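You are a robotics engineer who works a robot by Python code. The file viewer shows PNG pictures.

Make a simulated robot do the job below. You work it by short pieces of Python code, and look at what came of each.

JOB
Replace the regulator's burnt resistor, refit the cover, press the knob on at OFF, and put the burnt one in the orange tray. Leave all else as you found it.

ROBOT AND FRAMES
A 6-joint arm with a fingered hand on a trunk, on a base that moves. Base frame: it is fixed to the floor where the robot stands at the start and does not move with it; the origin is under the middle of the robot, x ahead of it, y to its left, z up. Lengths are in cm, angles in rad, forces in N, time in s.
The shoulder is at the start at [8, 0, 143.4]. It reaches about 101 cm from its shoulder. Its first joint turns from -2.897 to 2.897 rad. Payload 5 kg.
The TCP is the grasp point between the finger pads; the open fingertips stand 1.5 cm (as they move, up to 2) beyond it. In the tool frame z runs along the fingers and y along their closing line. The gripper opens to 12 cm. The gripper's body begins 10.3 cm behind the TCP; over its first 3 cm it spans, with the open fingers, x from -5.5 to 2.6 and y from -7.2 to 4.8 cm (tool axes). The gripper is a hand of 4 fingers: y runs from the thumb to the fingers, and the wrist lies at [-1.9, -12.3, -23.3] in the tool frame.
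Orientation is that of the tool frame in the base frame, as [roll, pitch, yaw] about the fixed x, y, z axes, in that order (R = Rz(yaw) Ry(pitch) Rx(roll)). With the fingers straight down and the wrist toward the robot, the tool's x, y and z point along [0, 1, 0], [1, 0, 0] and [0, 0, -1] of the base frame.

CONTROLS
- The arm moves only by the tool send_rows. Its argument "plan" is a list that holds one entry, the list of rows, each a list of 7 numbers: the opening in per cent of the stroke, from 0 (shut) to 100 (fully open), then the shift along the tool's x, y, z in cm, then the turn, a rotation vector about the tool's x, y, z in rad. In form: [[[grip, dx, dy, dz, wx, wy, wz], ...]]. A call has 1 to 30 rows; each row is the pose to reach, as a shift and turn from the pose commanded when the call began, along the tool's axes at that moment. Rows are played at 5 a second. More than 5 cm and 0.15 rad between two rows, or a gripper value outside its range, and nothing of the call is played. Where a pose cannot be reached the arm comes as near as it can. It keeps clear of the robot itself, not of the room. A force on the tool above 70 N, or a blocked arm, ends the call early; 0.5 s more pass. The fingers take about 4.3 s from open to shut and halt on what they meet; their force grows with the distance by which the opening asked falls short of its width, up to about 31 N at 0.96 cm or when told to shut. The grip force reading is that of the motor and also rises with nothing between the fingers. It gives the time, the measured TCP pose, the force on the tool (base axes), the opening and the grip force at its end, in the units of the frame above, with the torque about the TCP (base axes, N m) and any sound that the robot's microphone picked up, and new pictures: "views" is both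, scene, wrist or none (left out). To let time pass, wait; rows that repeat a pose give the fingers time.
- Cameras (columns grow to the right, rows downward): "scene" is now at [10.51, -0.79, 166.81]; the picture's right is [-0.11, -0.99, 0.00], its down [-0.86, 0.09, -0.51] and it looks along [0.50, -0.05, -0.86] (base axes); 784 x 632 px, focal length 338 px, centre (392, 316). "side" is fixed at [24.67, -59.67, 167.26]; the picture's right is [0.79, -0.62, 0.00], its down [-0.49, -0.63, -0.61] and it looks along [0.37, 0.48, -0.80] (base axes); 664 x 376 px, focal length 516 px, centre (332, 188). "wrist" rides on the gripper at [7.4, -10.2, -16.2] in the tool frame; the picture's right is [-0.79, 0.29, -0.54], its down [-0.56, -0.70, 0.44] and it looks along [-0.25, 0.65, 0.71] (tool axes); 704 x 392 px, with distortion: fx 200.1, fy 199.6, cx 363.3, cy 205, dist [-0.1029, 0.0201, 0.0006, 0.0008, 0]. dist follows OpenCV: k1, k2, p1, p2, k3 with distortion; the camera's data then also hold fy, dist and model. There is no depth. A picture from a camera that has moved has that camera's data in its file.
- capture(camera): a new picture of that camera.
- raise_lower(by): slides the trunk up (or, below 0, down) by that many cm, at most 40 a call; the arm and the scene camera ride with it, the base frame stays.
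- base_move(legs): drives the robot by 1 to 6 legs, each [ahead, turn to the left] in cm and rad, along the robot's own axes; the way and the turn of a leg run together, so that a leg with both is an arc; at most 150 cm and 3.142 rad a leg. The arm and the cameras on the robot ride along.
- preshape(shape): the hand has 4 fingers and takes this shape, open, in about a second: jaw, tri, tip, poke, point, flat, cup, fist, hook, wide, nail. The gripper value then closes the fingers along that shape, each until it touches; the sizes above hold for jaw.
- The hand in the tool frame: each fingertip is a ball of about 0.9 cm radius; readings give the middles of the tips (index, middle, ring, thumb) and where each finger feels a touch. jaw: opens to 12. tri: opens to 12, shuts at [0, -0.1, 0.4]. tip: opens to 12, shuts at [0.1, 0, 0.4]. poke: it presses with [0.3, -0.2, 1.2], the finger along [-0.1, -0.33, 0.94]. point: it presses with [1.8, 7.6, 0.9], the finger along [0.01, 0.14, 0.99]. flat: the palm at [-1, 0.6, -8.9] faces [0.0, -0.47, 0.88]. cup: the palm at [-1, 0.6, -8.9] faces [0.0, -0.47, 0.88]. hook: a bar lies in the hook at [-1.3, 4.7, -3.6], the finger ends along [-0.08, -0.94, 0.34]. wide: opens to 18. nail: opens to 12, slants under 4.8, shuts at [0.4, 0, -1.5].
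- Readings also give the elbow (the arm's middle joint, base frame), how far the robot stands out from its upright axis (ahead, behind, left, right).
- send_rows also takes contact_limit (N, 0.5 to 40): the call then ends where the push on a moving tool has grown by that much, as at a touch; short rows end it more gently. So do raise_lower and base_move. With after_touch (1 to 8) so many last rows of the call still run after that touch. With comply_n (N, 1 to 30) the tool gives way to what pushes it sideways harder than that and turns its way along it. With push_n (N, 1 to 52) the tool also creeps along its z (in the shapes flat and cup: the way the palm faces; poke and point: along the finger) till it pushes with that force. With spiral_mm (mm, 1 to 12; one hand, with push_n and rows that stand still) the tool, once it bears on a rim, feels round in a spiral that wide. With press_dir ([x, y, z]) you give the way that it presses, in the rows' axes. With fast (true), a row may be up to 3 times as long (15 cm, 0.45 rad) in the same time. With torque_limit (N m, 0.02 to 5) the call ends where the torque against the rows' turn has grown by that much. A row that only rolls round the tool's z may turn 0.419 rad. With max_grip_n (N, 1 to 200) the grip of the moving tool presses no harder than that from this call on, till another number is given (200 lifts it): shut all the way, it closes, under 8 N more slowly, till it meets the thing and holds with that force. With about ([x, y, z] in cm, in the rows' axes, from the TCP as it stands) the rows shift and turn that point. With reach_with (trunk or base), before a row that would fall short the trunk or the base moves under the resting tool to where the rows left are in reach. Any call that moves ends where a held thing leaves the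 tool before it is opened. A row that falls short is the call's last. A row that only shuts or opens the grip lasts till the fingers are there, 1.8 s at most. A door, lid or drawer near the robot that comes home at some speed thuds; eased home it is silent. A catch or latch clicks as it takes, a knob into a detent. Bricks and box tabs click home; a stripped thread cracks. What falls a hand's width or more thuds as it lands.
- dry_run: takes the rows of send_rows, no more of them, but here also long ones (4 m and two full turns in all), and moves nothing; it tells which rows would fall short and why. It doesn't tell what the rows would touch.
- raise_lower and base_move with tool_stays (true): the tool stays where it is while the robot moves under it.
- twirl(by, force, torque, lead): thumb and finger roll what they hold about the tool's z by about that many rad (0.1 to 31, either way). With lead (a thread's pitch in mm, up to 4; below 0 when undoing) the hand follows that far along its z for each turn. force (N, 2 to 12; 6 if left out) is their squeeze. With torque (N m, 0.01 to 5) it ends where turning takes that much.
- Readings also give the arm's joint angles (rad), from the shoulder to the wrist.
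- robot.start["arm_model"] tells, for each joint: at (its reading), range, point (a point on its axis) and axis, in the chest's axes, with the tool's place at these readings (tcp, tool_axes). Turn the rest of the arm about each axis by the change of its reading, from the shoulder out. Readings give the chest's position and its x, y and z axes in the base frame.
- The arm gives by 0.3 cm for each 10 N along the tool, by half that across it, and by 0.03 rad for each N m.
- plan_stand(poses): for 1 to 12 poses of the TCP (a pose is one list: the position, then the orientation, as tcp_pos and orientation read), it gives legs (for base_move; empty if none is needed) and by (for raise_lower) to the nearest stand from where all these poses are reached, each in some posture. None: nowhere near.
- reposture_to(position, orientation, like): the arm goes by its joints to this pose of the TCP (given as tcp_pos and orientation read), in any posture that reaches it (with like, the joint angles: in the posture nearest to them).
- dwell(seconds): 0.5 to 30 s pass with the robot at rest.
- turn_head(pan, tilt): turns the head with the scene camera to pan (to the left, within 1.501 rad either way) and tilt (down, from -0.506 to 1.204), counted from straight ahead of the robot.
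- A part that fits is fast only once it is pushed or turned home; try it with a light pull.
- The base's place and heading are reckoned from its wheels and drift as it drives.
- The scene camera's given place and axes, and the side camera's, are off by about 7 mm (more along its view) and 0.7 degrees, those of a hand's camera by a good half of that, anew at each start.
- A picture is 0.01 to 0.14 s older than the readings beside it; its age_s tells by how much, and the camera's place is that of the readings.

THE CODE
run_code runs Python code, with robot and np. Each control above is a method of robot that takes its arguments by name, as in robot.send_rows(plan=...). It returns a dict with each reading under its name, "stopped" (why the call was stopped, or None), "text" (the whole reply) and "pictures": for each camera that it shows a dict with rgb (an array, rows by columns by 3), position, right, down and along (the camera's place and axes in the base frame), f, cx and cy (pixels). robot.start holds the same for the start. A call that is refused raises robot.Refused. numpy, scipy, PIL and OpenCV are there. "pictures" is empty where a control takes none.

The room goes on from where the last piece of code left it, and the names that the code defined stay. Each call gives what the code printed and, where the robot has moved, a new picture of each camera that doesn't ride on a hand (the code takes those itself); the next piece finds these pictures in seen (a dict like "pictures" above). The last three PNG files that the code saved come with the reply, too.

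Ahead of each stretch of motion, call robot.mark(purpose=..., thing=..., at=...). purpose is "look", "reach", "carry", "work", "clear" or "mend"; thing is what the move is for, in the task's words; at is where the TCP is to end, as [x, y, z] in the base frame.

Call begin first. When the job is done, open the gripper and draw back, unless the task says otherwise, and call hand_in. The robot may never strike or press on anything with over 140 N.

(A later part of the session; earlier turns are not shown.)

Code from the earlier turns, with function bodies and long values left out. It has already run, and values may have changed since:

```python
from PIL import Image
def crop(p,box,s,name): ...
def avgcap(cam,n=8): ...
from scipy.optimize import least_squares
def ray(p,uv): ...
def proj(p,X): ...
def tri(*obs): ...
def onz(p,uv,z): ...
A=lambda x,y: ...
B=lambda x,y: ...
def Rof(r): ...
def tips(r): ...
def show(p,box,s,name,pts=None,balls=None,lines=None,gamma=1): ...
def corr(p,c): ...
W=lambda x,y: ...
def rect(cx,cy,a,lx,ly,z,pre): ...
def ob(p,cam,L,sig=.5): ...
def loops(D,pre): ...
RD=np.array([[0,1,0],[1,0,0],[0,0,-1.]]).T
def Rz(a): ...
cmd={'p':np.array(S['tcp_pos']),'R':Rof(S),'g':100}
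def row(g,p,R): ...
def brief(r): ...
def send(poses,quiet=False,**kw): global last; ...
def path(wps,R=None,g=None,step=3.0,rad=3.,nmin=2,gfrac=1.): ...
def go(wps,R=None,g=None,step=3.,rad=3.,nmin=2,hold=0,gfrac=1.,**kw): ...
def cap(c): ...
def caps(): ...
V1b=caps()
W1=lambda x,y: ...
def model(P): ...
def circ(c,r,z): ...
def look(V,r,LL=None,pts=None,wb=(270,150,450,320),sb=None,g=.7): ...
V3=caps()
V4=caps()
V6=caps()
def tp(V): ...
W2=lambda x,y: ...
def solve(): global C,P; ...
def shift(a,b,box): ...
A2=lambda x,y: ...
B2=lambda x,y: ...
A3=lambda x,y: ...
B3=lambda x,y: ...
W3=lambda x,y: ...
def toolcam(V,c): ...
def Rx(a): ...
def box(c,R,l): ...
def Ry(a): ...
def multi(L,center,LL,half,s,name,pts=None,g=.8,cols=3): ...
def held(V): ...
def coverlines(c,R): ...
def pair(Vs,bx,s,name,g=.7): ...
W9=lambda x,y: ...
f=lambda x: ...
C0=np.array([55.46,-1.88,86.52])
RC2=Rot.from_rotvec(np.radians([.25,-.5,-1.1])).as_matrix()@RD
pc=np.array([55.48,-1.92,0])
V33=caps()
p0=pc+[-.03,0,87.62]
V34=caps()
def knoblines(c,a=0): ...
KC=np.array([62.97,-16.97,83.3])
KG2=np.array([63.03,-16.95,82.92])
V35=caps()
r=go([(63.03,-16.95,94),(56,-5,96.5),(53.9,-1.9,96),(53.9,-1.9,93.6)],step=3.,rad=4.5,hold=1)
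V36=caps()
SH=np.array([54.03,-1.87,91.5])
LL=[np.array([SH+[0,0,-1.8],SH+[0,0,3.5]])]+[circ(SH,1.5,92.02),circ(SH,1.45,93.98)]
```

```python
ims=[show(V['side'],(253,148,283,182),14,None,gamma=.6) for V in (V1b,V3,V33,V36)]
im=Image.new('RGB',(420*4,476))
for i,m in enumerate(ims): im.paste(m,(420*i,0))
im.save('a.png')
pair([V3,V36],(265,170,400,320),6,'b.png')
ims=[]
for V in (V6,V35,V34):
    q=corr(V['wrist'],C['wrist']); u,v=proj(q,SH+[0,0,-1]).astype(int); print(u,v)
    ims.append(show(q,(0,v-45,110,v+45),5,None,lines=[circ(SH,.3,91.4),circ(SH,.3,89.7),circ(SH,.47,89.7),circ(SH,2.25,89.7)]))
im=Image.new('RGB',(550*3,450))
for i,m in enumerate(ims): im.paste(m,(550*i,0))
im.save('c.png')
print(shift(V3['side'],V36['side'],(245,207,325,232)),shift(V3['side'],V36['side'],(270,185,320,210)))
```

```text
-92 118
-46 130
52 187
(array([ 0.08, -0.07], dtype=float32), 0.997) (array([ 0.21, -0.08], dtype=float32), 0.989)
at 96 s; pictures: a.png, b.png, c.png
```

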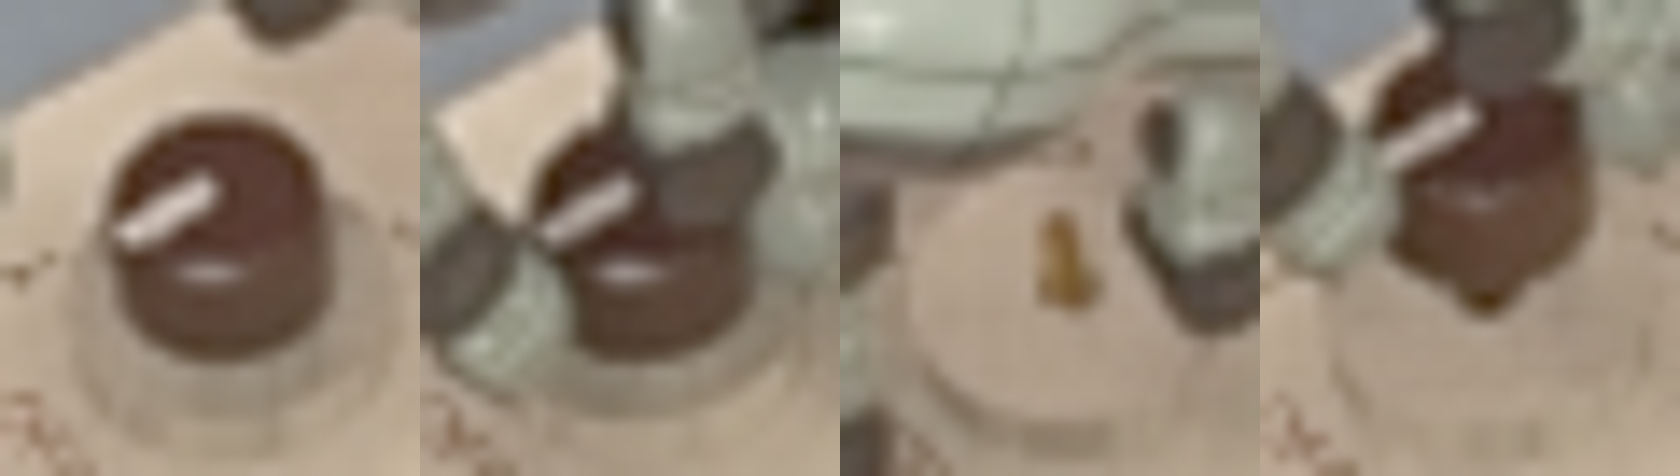

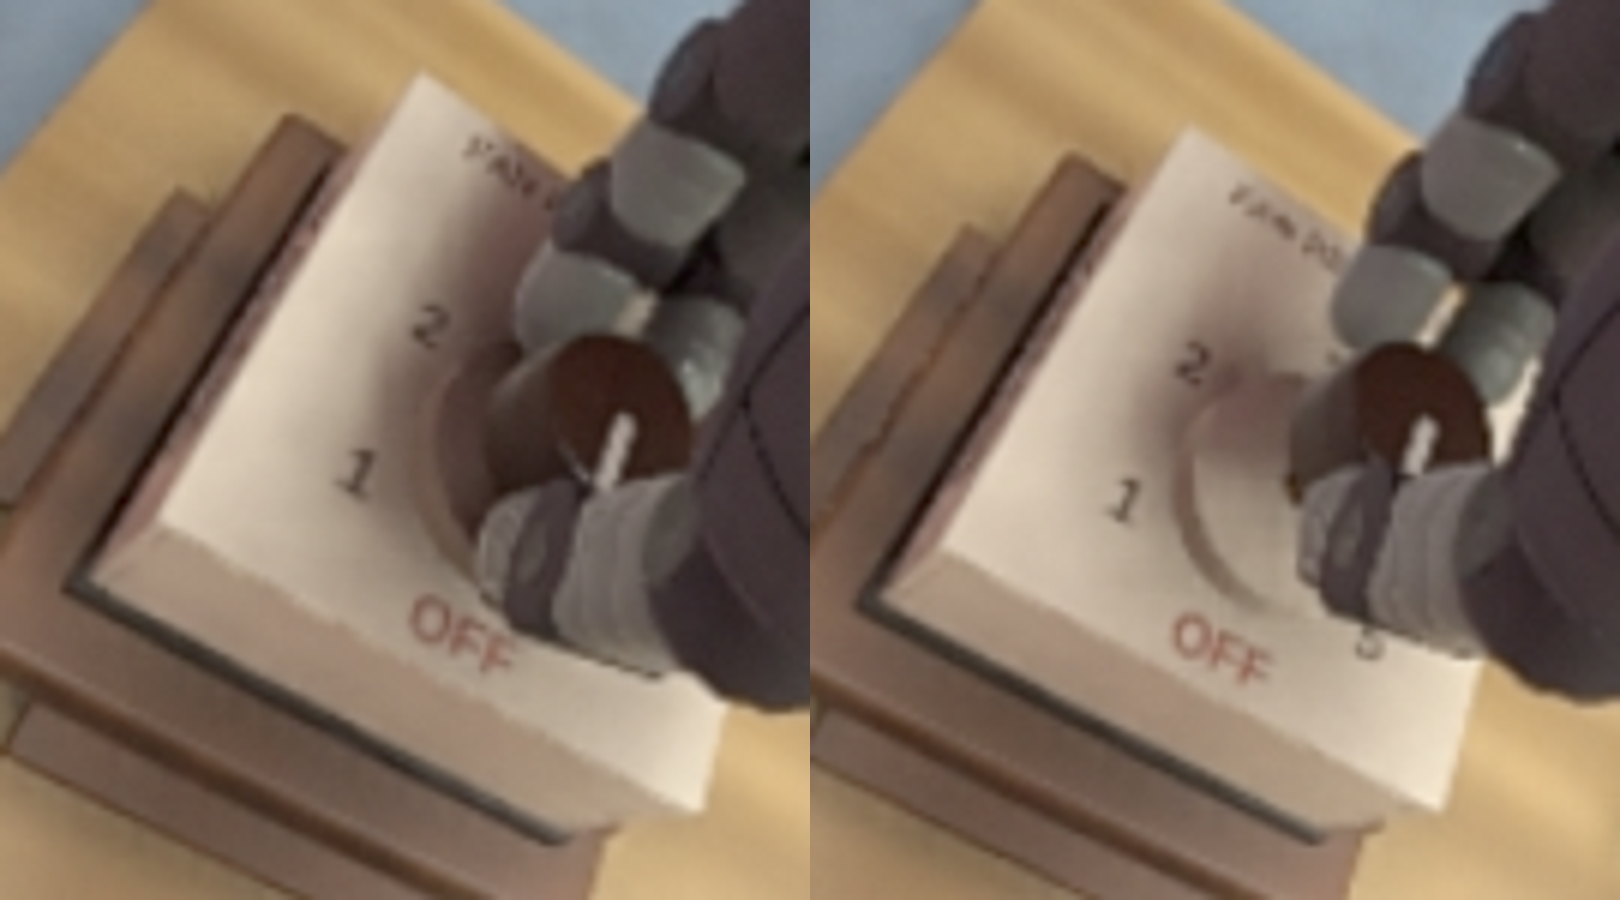

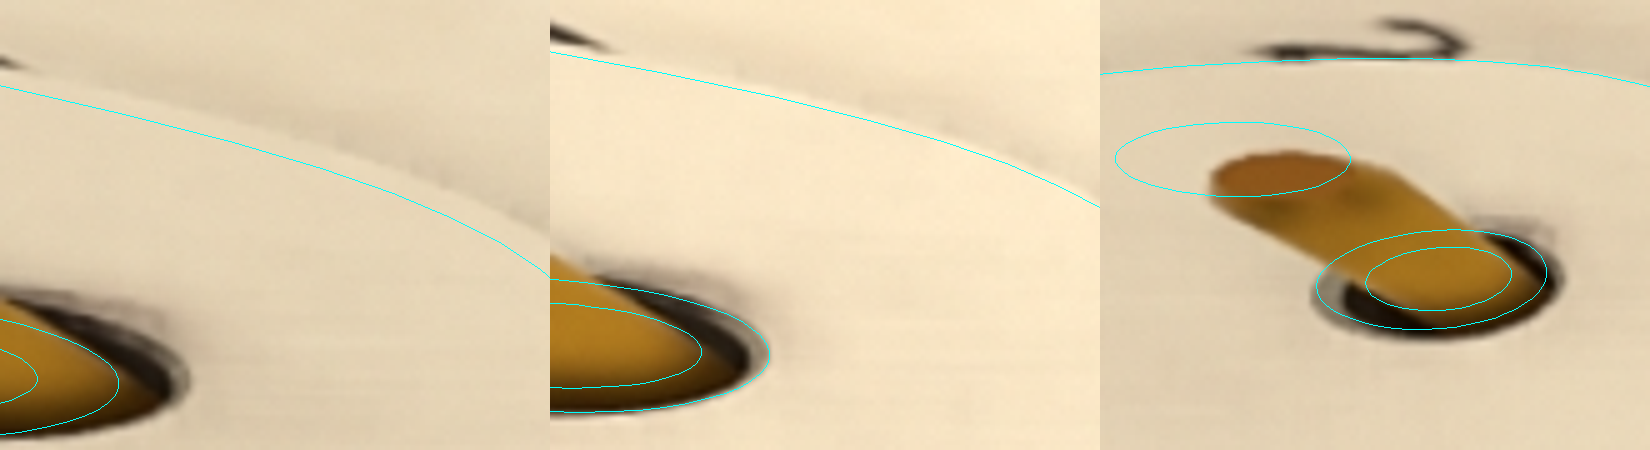

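```python
W6=lambda x,y:(265+x/6,170+y/6)
q3=corr(V3['wrist'],C['wrist']); q36=corr(V36['wrist'],C['wrist'])
M=[((423,70),(1191,126),88.81),((158,520),(943,545),88.81),((701,812),(1440,810),88.81),((429,326),(1193,364),88.81),((357,473),(1124,500),88.81),((433,619),(1194,639),88.81),((66,589),(856,602),83.4),((291,113),(1075,150),83.3)]
X0=np.array([onz(q3,W6(*a),z) for a,b,z in M]); U1=np.array([W6(b[0]-810,b[1]) for a,b,z in M])
s=least_squares(lambda d:(proj(q36,X0+d)-U1).ravel(),np.zeros(3)); print(s.x,s.fun.round(1))
q36['position']=q36['position']-s.x
S14=lambda x,y:(253+x/14,148+y/14)
sdq=corr(V3['side'],C['side'])
a=tri((q3,W6(625,419)),(sdq,S14(205,192))); b=tri((q36,W6(1427-810,423)),(sdq,S14(203-1.5,120+1)))
print(a,b,b[0]-a[0])
```

```text
[-0.08 -0.13 -0.05] [ 0.2 -0.7 -0.4  0.1  0.1  0.2  0.  -0.1 -0.   0.1 -0.3 -0.8  0.7  0.5 -0.2  0.8]
(array([53.97, -1.73, 92.03]), [0.08, 0.08]) (array([54.04, -1.88, 93.66]), [0.12, 0.12]) [ 0.07 -0.15  1.63]
at 96 s; pictures: none, as the robot has not moved
```

```python
robot.mark(purpose='work',thing='knob',at=[53.85,-1.75,91.8])
pk=np.array([53.85,-1.8,0])
r=send([(0,pk+[0,0,z],RD) for z in (93.35,93.1,92.9,92.7,92.5,92.3,92.1,91.9,91.75,91.6,91.45,91.3,91.15,91.0)],contact_limit=11)
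V37=caps(); r37=r; print(tp(V37)[0])
ims=[show(V['side'],(253,148,283,182),14,None,gamma=.6) for V in (V1b,V3,V37)]
im=Image.new('RGB',(420*3,476))
for i,m in enumerate(ims): im.paste(m,(420*i,0))
im.save('a.png')
pair([V3,V37],(265,170,400,320),6,'b.png')
```

```text
t 99.3 stop stopped in row 13: the force on the tool changed by as much as was asked; the commanded pose now lies on the row's line, as far along as the tool got tcp [53.8, -1.63, 91.91] ori [3.132, 0.001, 1.571] F [-2.1, 0.7, 2.7] T [-0.03, -0.04, -0.01] w 2.44 ff 21.9
    fingertips: [[1.12, 1.9, 0.4], [-1.18, 2.11, 0.35], [-3.3, -0.41, -7.77], [0.07, -2.16, 0.32]]
    touch: [[0.65, 1.43, 0.53], [-0.93, 1.57, 0.73], -, [-0.01, -1.48, 0.45]]
    joint angles: [0.106, -0.052, 0.0, 2.112, 0.065, -1.405, -0.096]
    joints allow a turn about the tool's z of: [1.396, -1.396]
    heard: snap
    stopped in row 13: the force on the tool changed by as much as was asked; the commanded pose now lies on the row's line, as far along as the tool got
[53.79 -1.63 91.8 ]
at 99 s; pictures: scene, side, a.png, b.png
```

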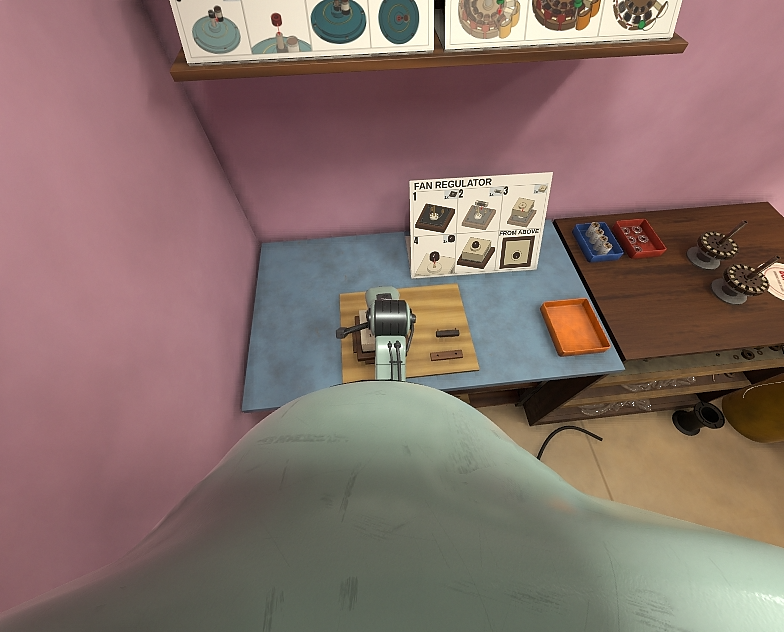

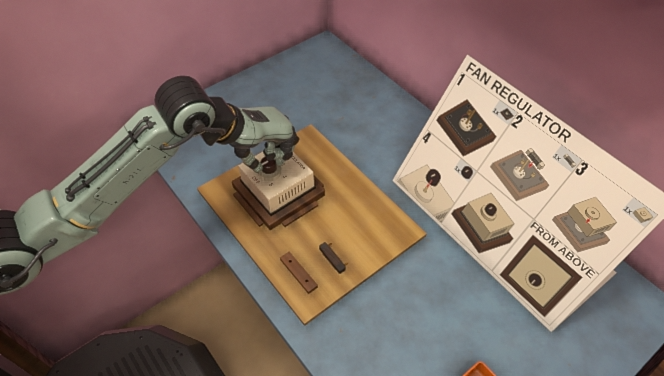

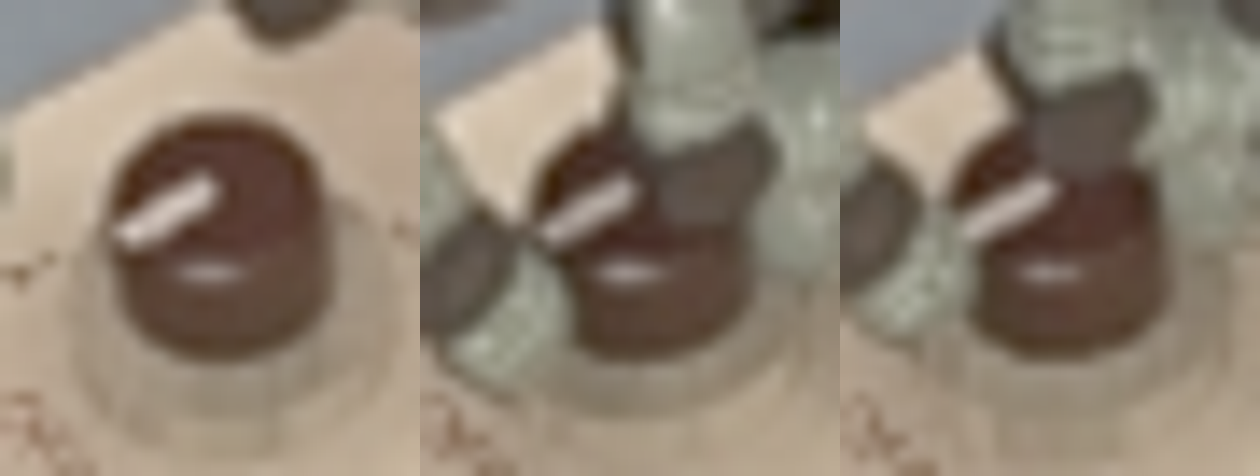

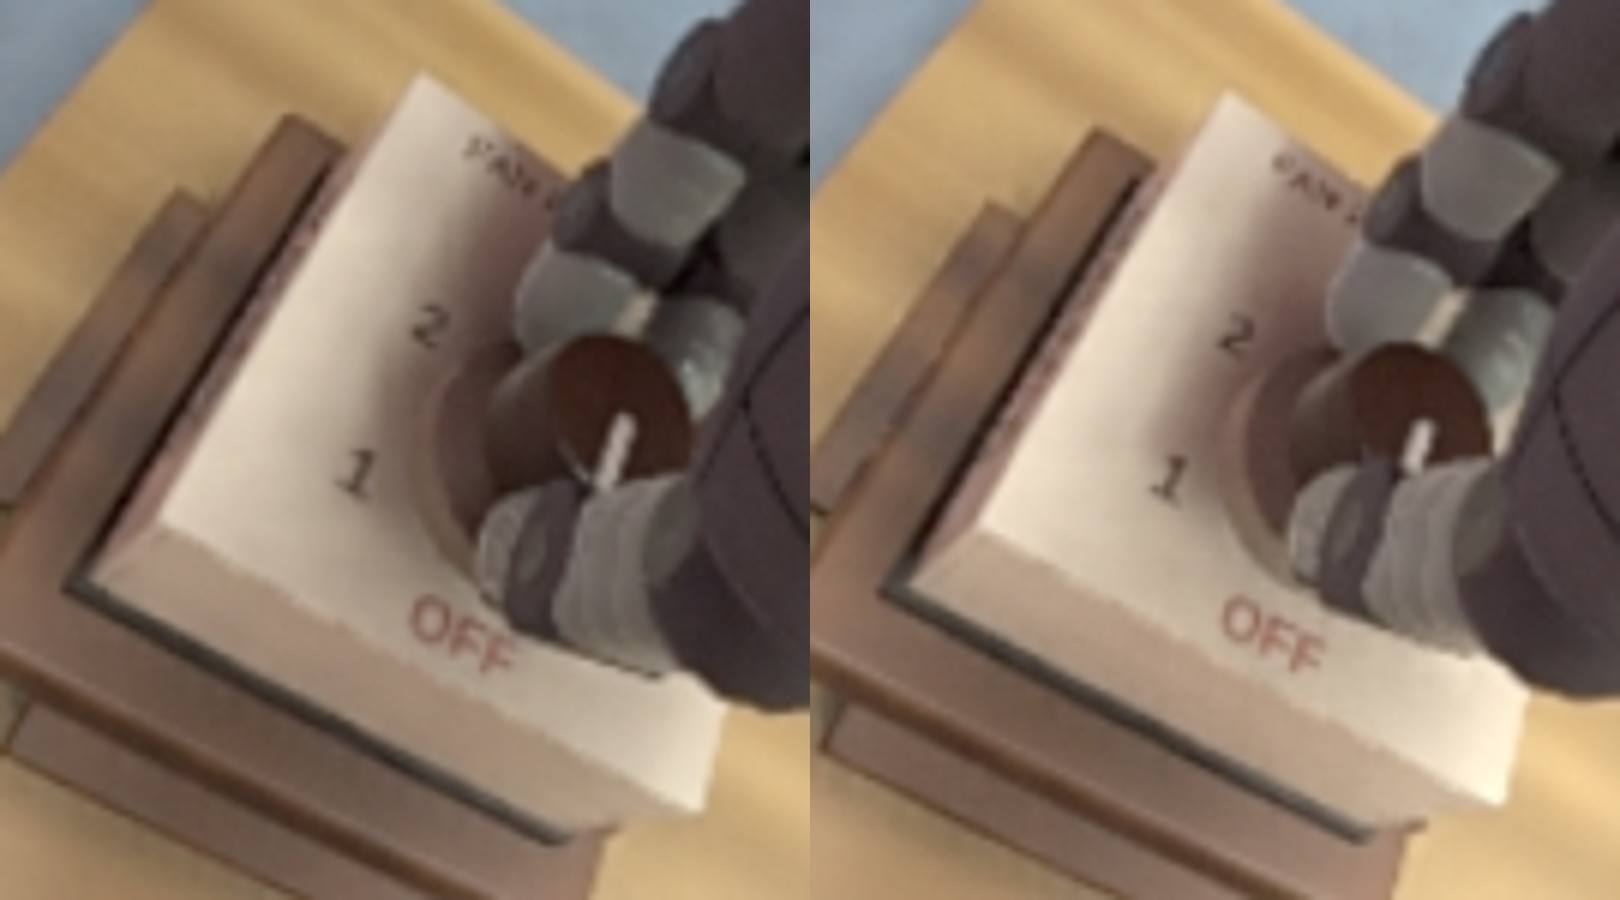

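```python
p0=pk+[0,0,91.75]; cmd.update(p=p0.copy(),R=RD)
r=send([(0,p0+[-.02,0.03,z],RD) for z in (.15,.27,.33,.33,.33)])
V38=caps(); print(shift(V37['side'],V38['side'],(263,161,277,176)))
BB=np.array([54.45,-21.6,82.05]); BL=np.array([1.35,6.6,1.5])
multi([(V38,'wrist'),(V38,'side'),(V38,'scene'),(V34,'wrist'),(V35,'wrist')],BB,box(BB,Rz(.012),BL),46,6,'a.png',g=.6)
scq=corr(V38['scene'],C['scene'])
for z in (82.3,83,83.5):
    print(z,np.array([onz(scq,uv,z) for uv in [(530+113/8,285+138/8),(530+457/8,285+105/8),(530+645/8,285+490/8),(530+272/8,285+538/8)]])[:,:2].ravel())
print(onz(scq,(530+240/8,285+573/8),80.2), tri((scq,(530+113/8,285+138/8)),(sdq,(477.5,361))))
```

```text
t 100.7 stop None tcp [53.89, -1.64, 91.9] ori [3.139, 0.0, 1.572] F [-0.8, 0.3, -3.4] T [-0.03, -0.07, -0.03] w 2.3 ff 22.5
    mean force: [-0.28, 0.15, -3.91]
    fingertips: [[1.26, 1.78, 0.56], [-1.2, 2.19, 0.32], [-3.3, -0.41, -7.77], [0.13, -1.97, 0.38]]
    touch: [[0.78, 1.38, 0.6], [-0.94, 1.61, 0.6], -, [0.01, -1.36, 0.36]]
    joint angles: [0.106, -0.049, 0.0, 2.114, 0.065, -1.421, -0.096]
    joints allow a turn about the tool's z of: [1.396, -1.396]
(array([-0.02,  0.02], dtype=float32), 0.998)
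wrist (np.int64(379), np.int64(271)) 6
side (np.int64(310), np.int64(235)) 12
scene (np.int64(425), np.int64(310)) 12
wrist (np.int64(308), np.int64(306)) 6
wrist (np.int64(328), np.int64(309)) 6
82.3 [ 62.25 -52.66  62.45 -66.37  45.93 -66.58  45.39 -52.76]
83 [ 61.83 -52.24  62.03 -65.84  45.64 -66.05  45.1  -52.34]
83.5 [ 61.53 -51.94  61.73 -65.46  45.43 -65.68  44.9  -52.04]
[ 45.02 -52.39  80.2 ] (array([ 60.72, -51.39,  84.41]), [0.23, 0.23])
at 101 s; pictures: scene, side, a.png
```

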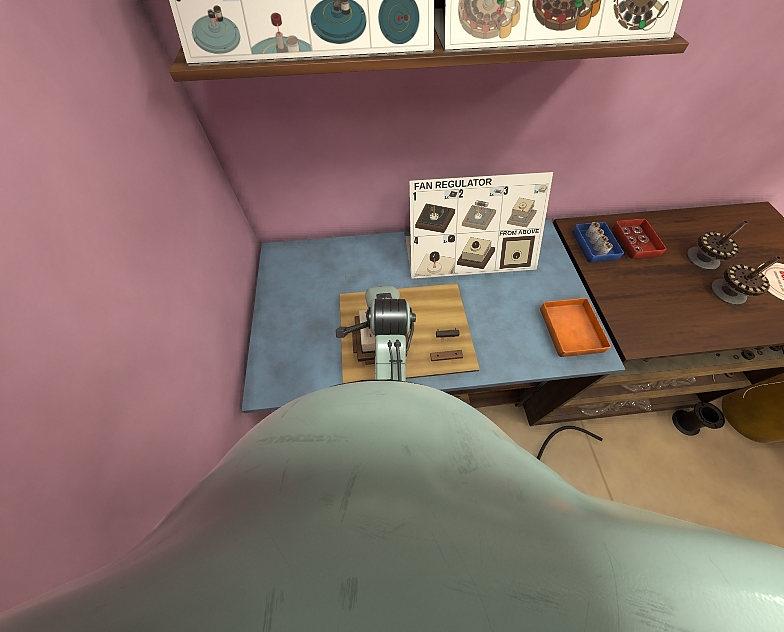

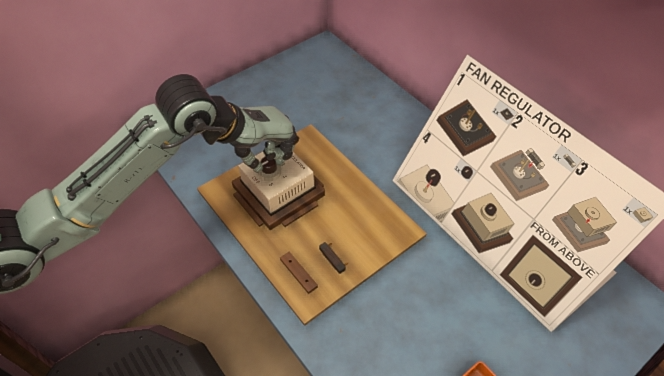

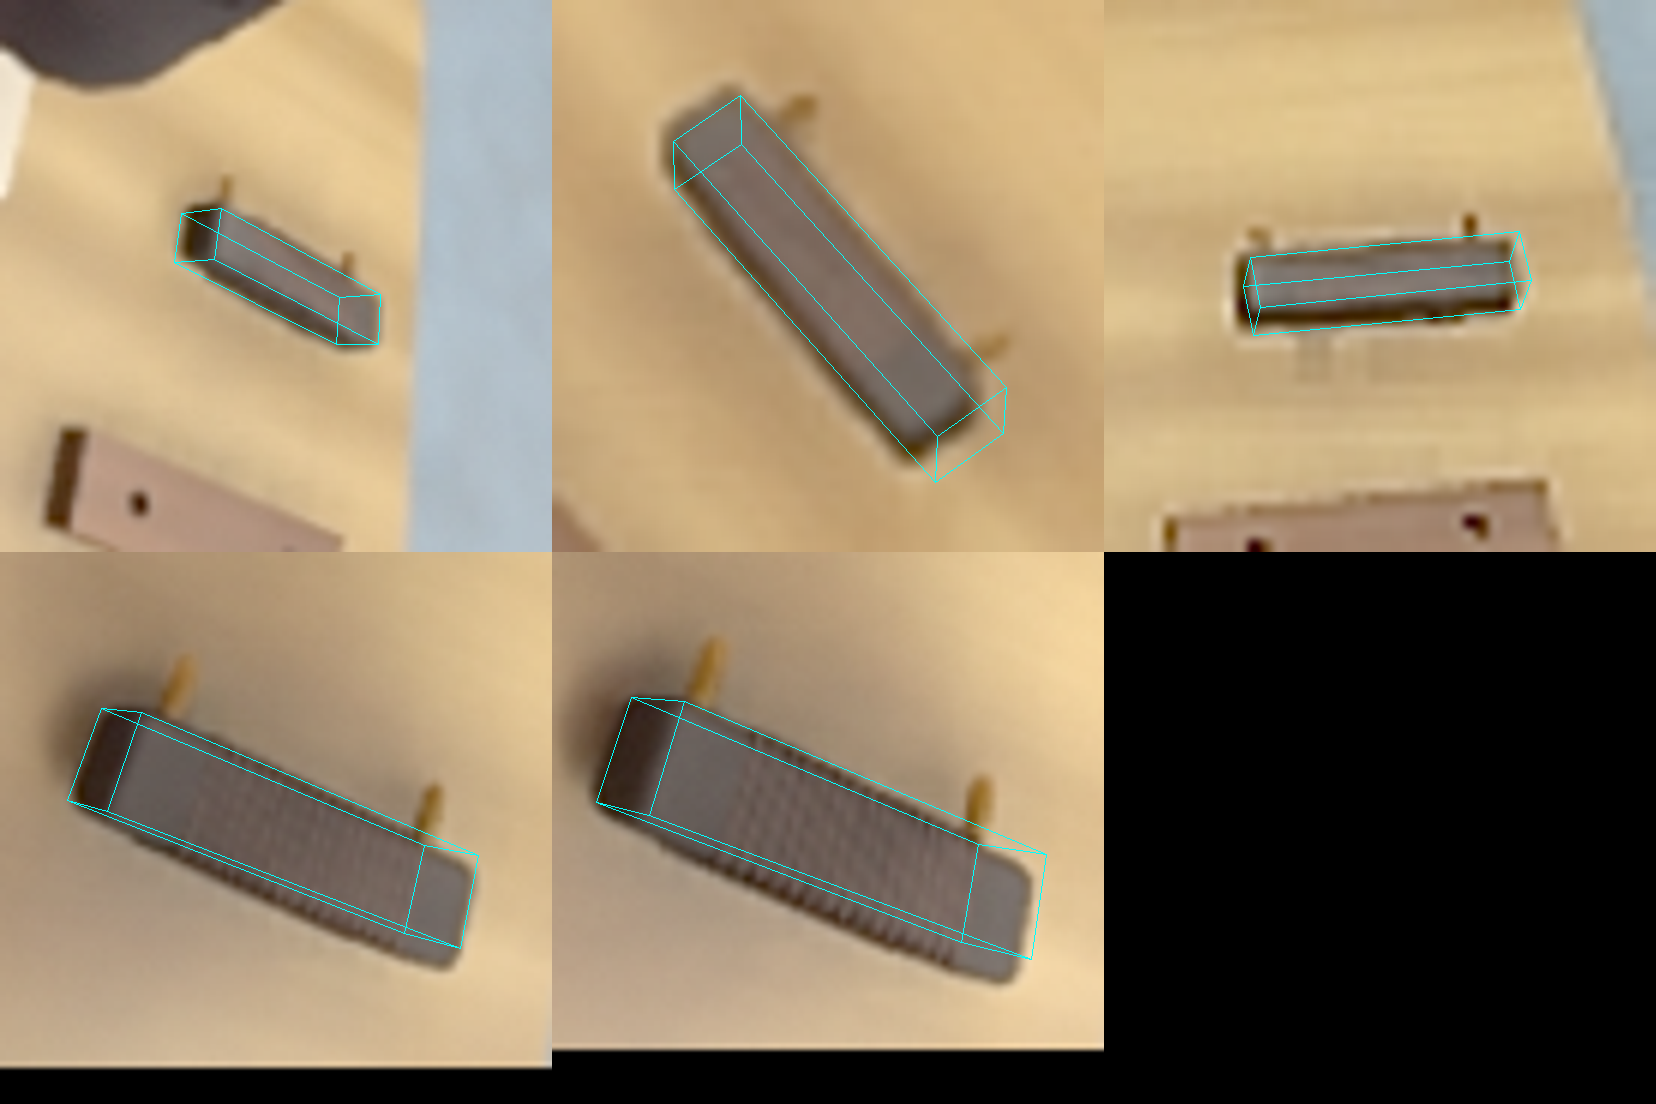

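```python
robot.mark(purpose='clear',thing='knob',at=[53.85,-1.8,95])
p1=p0+[0,.03,.12]
r=send([(0,p1,RD),(26,p1,RD),(34,p1,RD),(38,p1+[.1,0,.1],RD),(38,p1+[.15,0,.4],RD)])
BG=np.array([54.38,-21.55,82.82]); RB_=Rz(-.02)@RD
if r['finger_force']<2:
    robot.mark(purpose='reach',thing='burnt resistor',at=list(BG))
    ps=path([(54,-1.8,96),(54.38,-21.55,94),BG+[0,0,1.6]],R=RB_,step=3.,rad=5)
    ps=[(38 if q[1][1]>-5 else 28,q[1],q[2]) for q in ps]
    r=send(ps); V39=caps()
    r=send([(28,BG+[0,0,z],RB_) for z in (1.1,.7,.4,.18,0)],contact_limit=2.5)
V40=caps(); r40=r; print(tp(V40)[0])
BB=np.array([54.33,-21.5,82.05])
look(V40,r,box(BB,Rz(-.02),BL),wb=(290,170,430,310),g=.6)
```

```text
t 102.9 stop None tcp [54.16, -1.71, 92.34] ori [3.138, 0.0, 1.572] F [-0.2, -0.7, 0.7] T [0.0, 0.0, 0.0] w 4.55 ff 0.0
    fingertips: [[1.05, 3.08, 0.47], [-1.06, 3.22, 0.46], [-3.31, -0.92, -6.5], [-0.02, -3.32, 0.22]]
    joint angles: [0.106, -0.038, 0.0, 2.114, 0.065, -1.429, -0.094]
    joints allow a turn about the tool's z of: [1.396, -1.396]
t 106.2 stop None tcp [54.4, -21.43, 84.35] ori [-3.141, -0.001, 1.55] F [-0.6, 0.2, 0.3] T [0.0, -0.03, -0.03] w 3.39 ff 0.1
    fingertips: [[1.03, 2.49, 0.51], [-1.09, 2.67, 0.4], [-3.38, -0.88, -6.59], [-0.03, -2.69, 0.3]]
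    joint angles: [0.597, 0.084, 0.0, 1.731, 0.351, -1.271, -0.585]
    joints allow a turn about the tool's z of: [2.269, -1.92]
t 107.5 stop None tcp [54.42, -21.4, 82.7] ori [-3.141, -0.001, 1.55] F [0.4, -0.4, 0.1] T [-0.01, 0.0, -0.01] w 3.39 ff 0.0
    fingertips: [[1.03, 2.49, 0.51], [-1.09, 2.67, 0.4], [-3.38, -0.88, -6.59], [-0.03, -2.69, 0.3]]
    joint angles: [0.597, 0.08, 0.0, 1.691, 0.356, -1.229, -0.602]
    joints allow a turn about the tool's z of: [2.443, -2.618]
[ 54.43 -21.56  82.82]
at 107 s; pictures: scene, side, a.png, b.png
```

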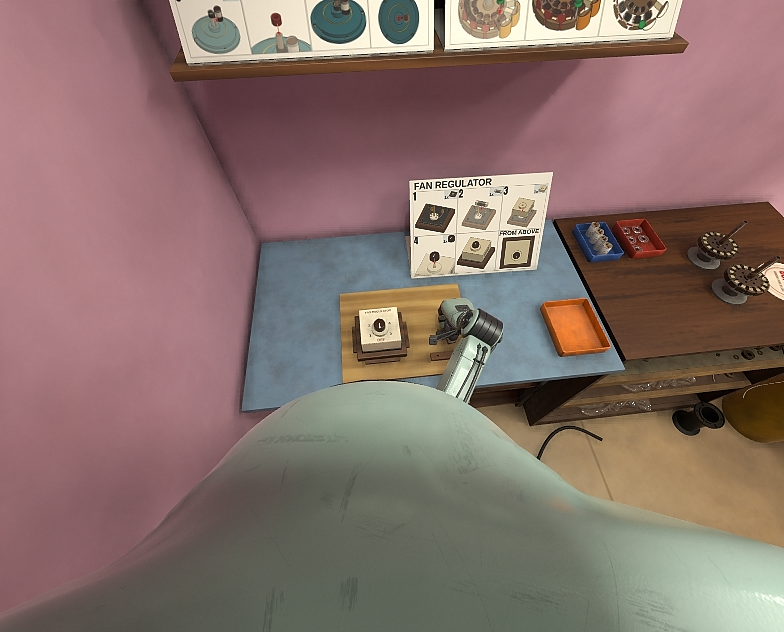

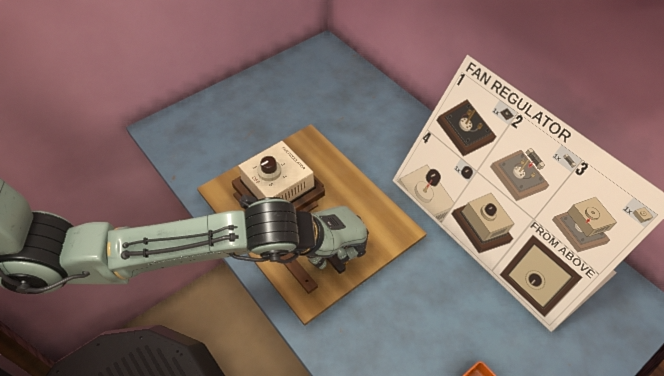

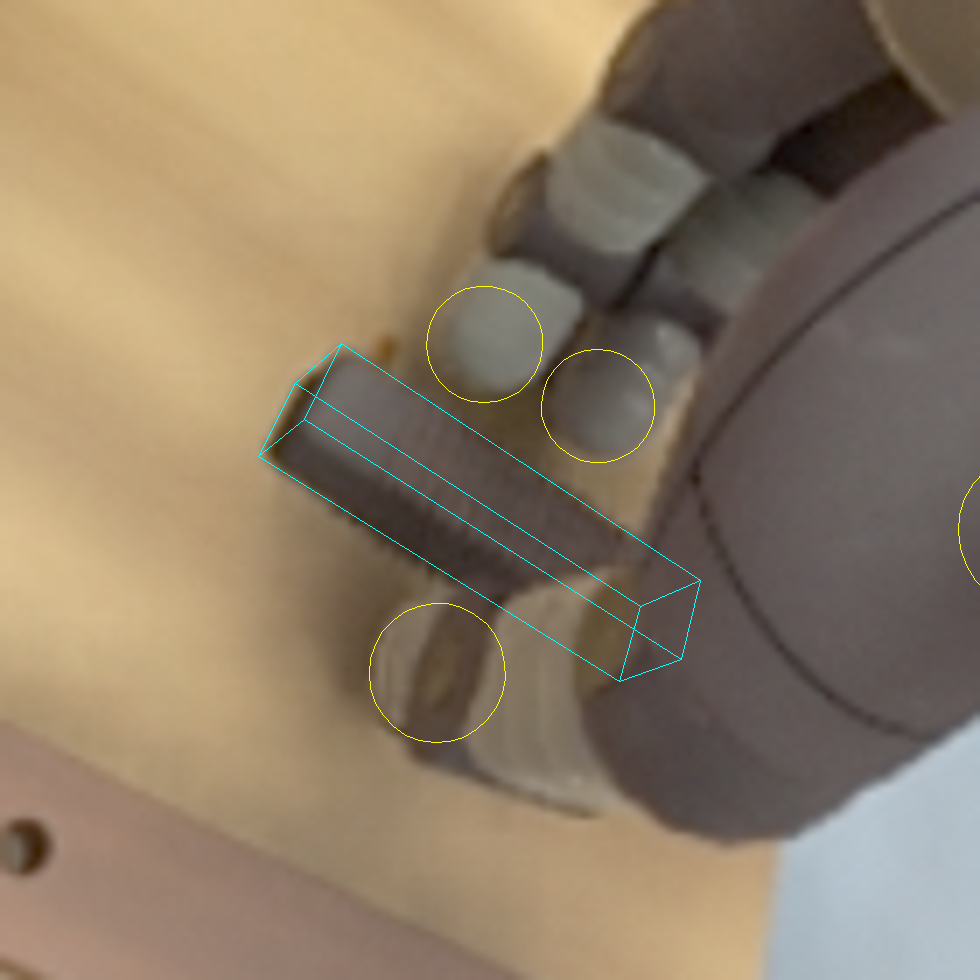

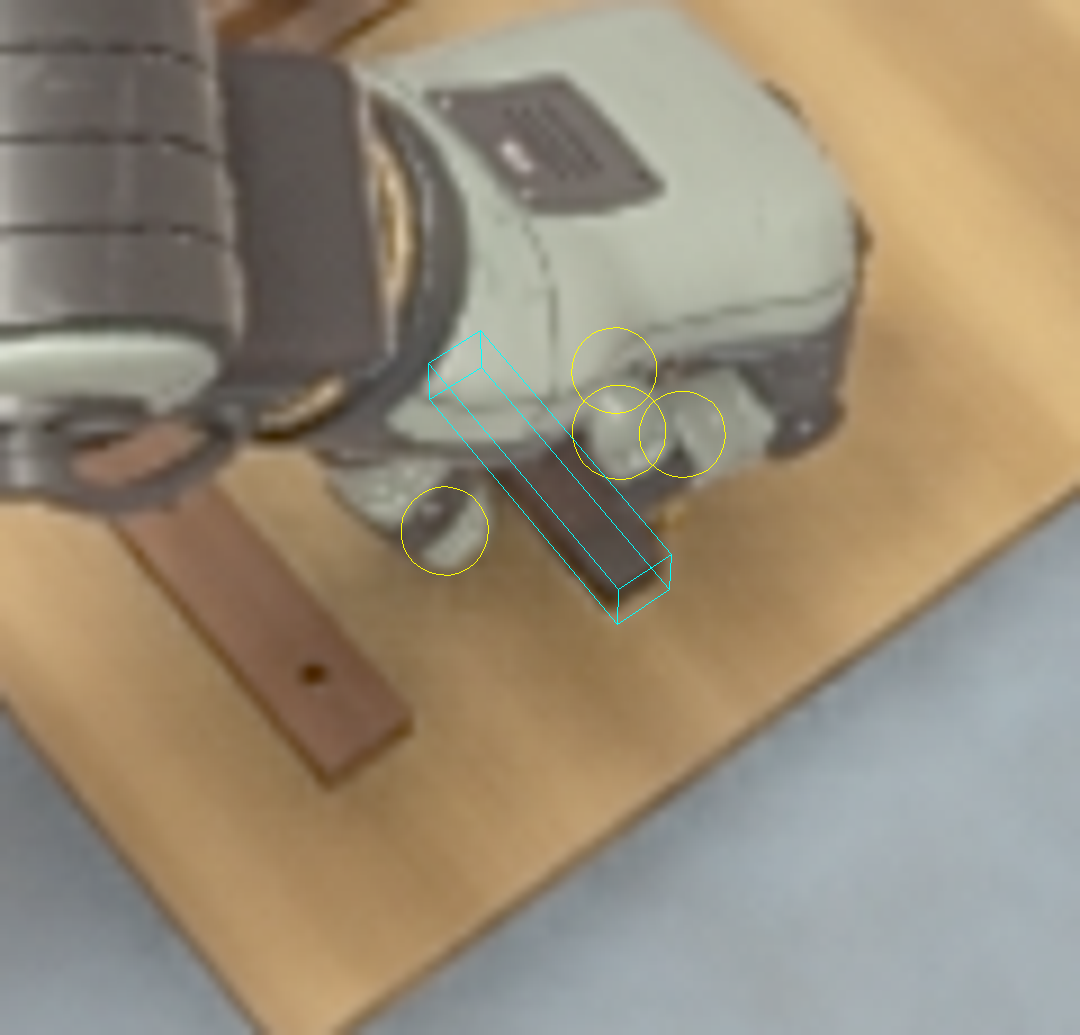

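```python
p=BG+[-.03,0,-.06]
r=send([(20,p,RB_),(0,p,RB_),(0,p,RB_)],max_grip_n=10)
TG=np.array([53.3,-58.6,82]); RT=Rz(-.45)@RD
if r['finger_force']>5:
    robot.mark(purpose='carry',thing='burnt resistor',at=list(TG))
    r=send([(0,p+[0,0,z],RB_) for z in (.4,1.1,2.0)])
V41=caps()
look(V41,r,None,wb=(290,170,430,310),g=.6)
print(robot.dry_run(plan=[[row(0,(54.3,-24,89),RB_),row(0,(53.3,-58.6,89),RT),row(0,(53.3,-58.6,81.3),RT)]])['text'])
```

```text
t 110.0 stop None tcp [54.4, -21.4, 82.65] ori [3.14, -0.001, 1.55] F [0.0, 0.5, 1.9] T [0.05, -0.04, -0.03] w 1.05 ff 9.8
    mean force: [-0.3, 0.17, 0.86]
    fingertips: [[1.15, 1.28, 0.48], [-1.18, 1.41, 0.37], [-3.34, -0.78, -7.31], [0.03, -1.74, 0.29]]
    touch: [[1.08, 0.61, 0.45], [-1.13, 0.68, 0.4], -, [-0.03, -0.99, 0.45]]
    joint angles: [0.597, 0.08, 0.0, 1.689, 0.358, -1.227, -0.602]
    joints allow a turn about the tool's z of: [2.443, -2.618]
t 111.0 stop None tcp [54.42, -21.43, 84.72] ori [3.14, 0.0, 1.55] F [0.6, 0.3, -0.7] T [0.0, 0.0, -0.03] w 1.06 ff 9.8
    fingertips: [[1.15, 1.28, 0.48], [-1.18, 1.41, 0.37], [-3.34, -0.52, -7.81], [0.03, -1.74, 0.29]]
    touch: [[1.1, 0.55, 0.51], [-1.1, 0.69, 0.37], -, [-0.06, -0.97, 0.45]]
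    joint angles: [0.597, 0.084, 0.0, 1.744, 0.349, -1.279, -0.581]
    joints allow a turn about the tool's z of: [2.269, -1.745]
every row is in reach
fingertips at the last pose, as now bent (base frame): [[55.0, -58.0, 80.8], [54.2, -60.1, 80.9], [51.5, -61.2, 89.0], [51.8, -57.7, 81.0]]
at 111 s; pictures: scene, side, a.png, b.png
```

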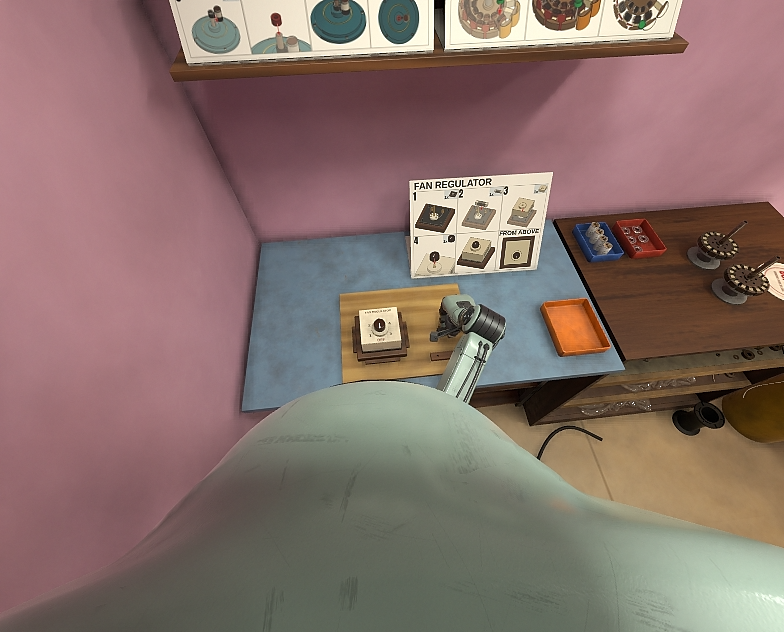

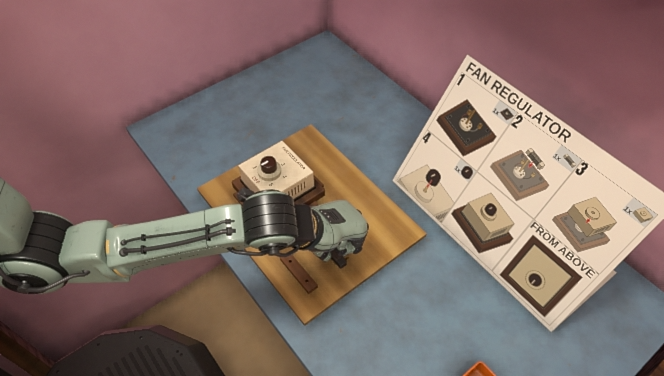

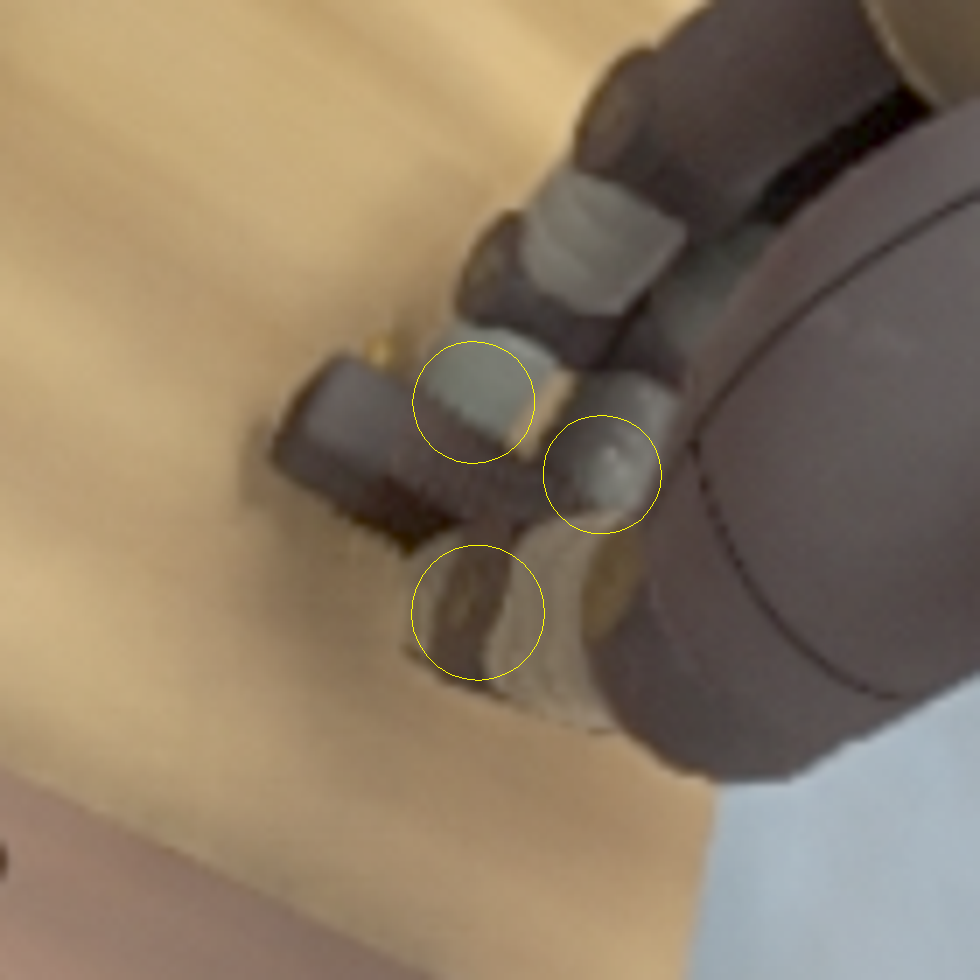

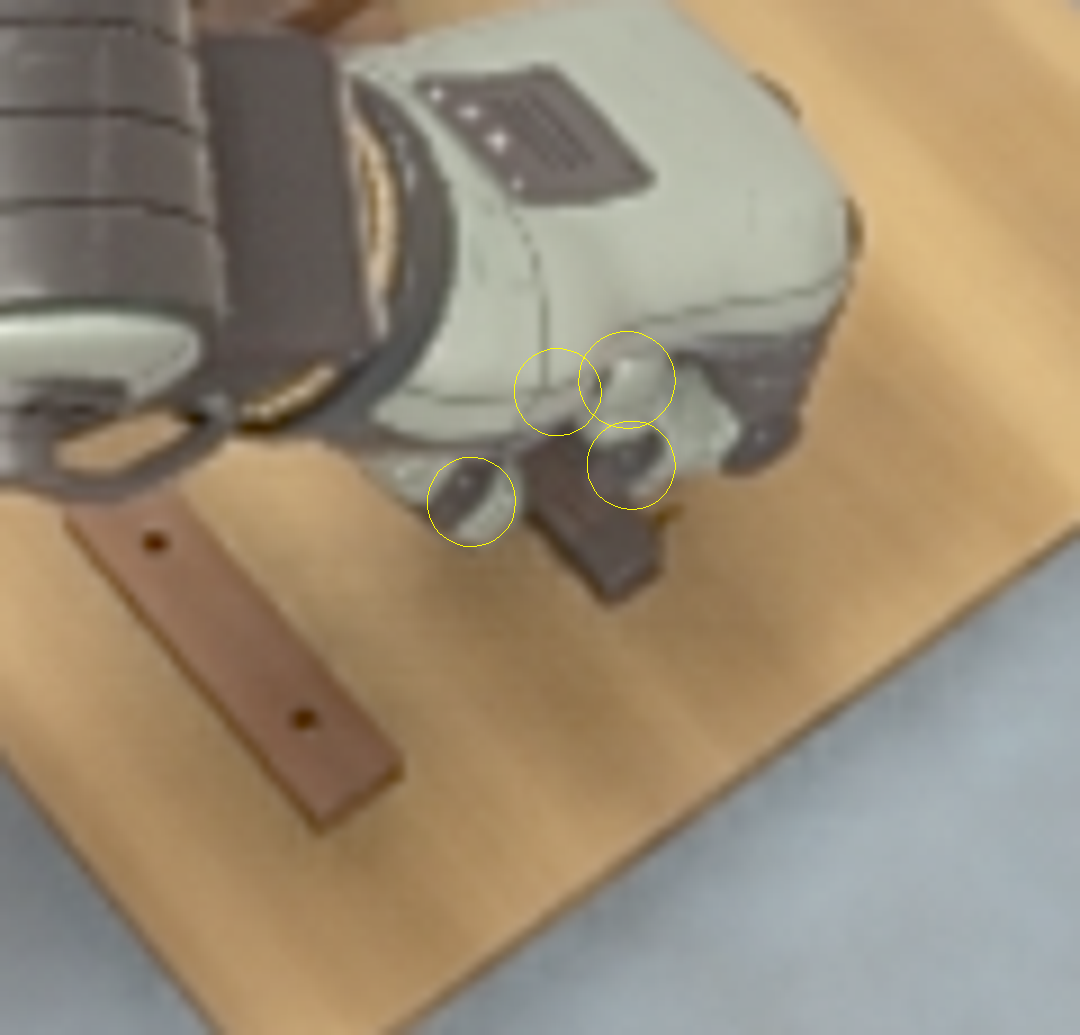

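```python
r=go([(54.3,-23,89.5),(53.2,-58.4,90),(53.2,-58.4,83.6)],R=RT,step=3.5,rad=5)
V42=caps()
if not r['stopped']:
    r=send([(0,np.array([53.2,-58.4,z]),RT) for z in (83.2,82.85,82.6,82.4,82.2,82.0,81.8,81.6,81.4,81.2)],contact_limit=2)
V43=caps()
show(V43['wrist'],(200,100,520,392),4,'a.png',gamma=.8)
```

```text
t 114.8 stop None tcp [53.28, -58.3, 83.48] ori [-3.14, -0.003, 1.119] F [-1.1, -0.2, -0.5] T [0.02, 0.02, 0.0] w 1.1 ff 10.3
    fingertips: [[1.25, 1.17, 0.43], [-1.11, 1.26, 0.41], [-3.34, -0.52, -7.81], [0.03, -1.74, 0.29]]
    touch: [[1.22, 0.62, 0.57], [-1.2, 0.74, 0.39], -, [0.04, -0.99, 0.33]]
    joint angles: [1.023, 0.787, 0.0, 0.585, 0.447, -0.86, -0.775]
    joints allow a turn about the tool's z of: [1.396, 0.0]
t 116.9 stop stopped in row 8: the force on the tool changed by as much as was asked; the commanded pose now lies on the row's line, as far along as the tool got tcp [53.3, -58.32, 81.95] ori [-3.14, -0.003, 1.119] F [0.0, -0.5, -0.2] T [0.0, -0.03, -0.02] w 0.92 ff 10.0
    fingertips: [[1.09, 1.26, 0.51], [-1.11, 1.26, 0.41], [-3.34, -0.52, -7.81], [-0.01, -1.69, 0.4]]
    touch: [[1.19, 0.61, 0.54], [-1.07, 0.63, 0.39], -, [0.04, -1.02, 0.41]]
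    joint angles: [1.023, 0.838, 0.0, 0.435, 0.489, -0.771, -0.838]
    joints allow a turn about the tool's z of: [1.222, 0.0]
    stopped in row 8: the force on the tool changed by as much as was asked; the commanded pose now lies on the row's line, as far along as the tool got
at 117 s; pictures: scene, side, a.png
```

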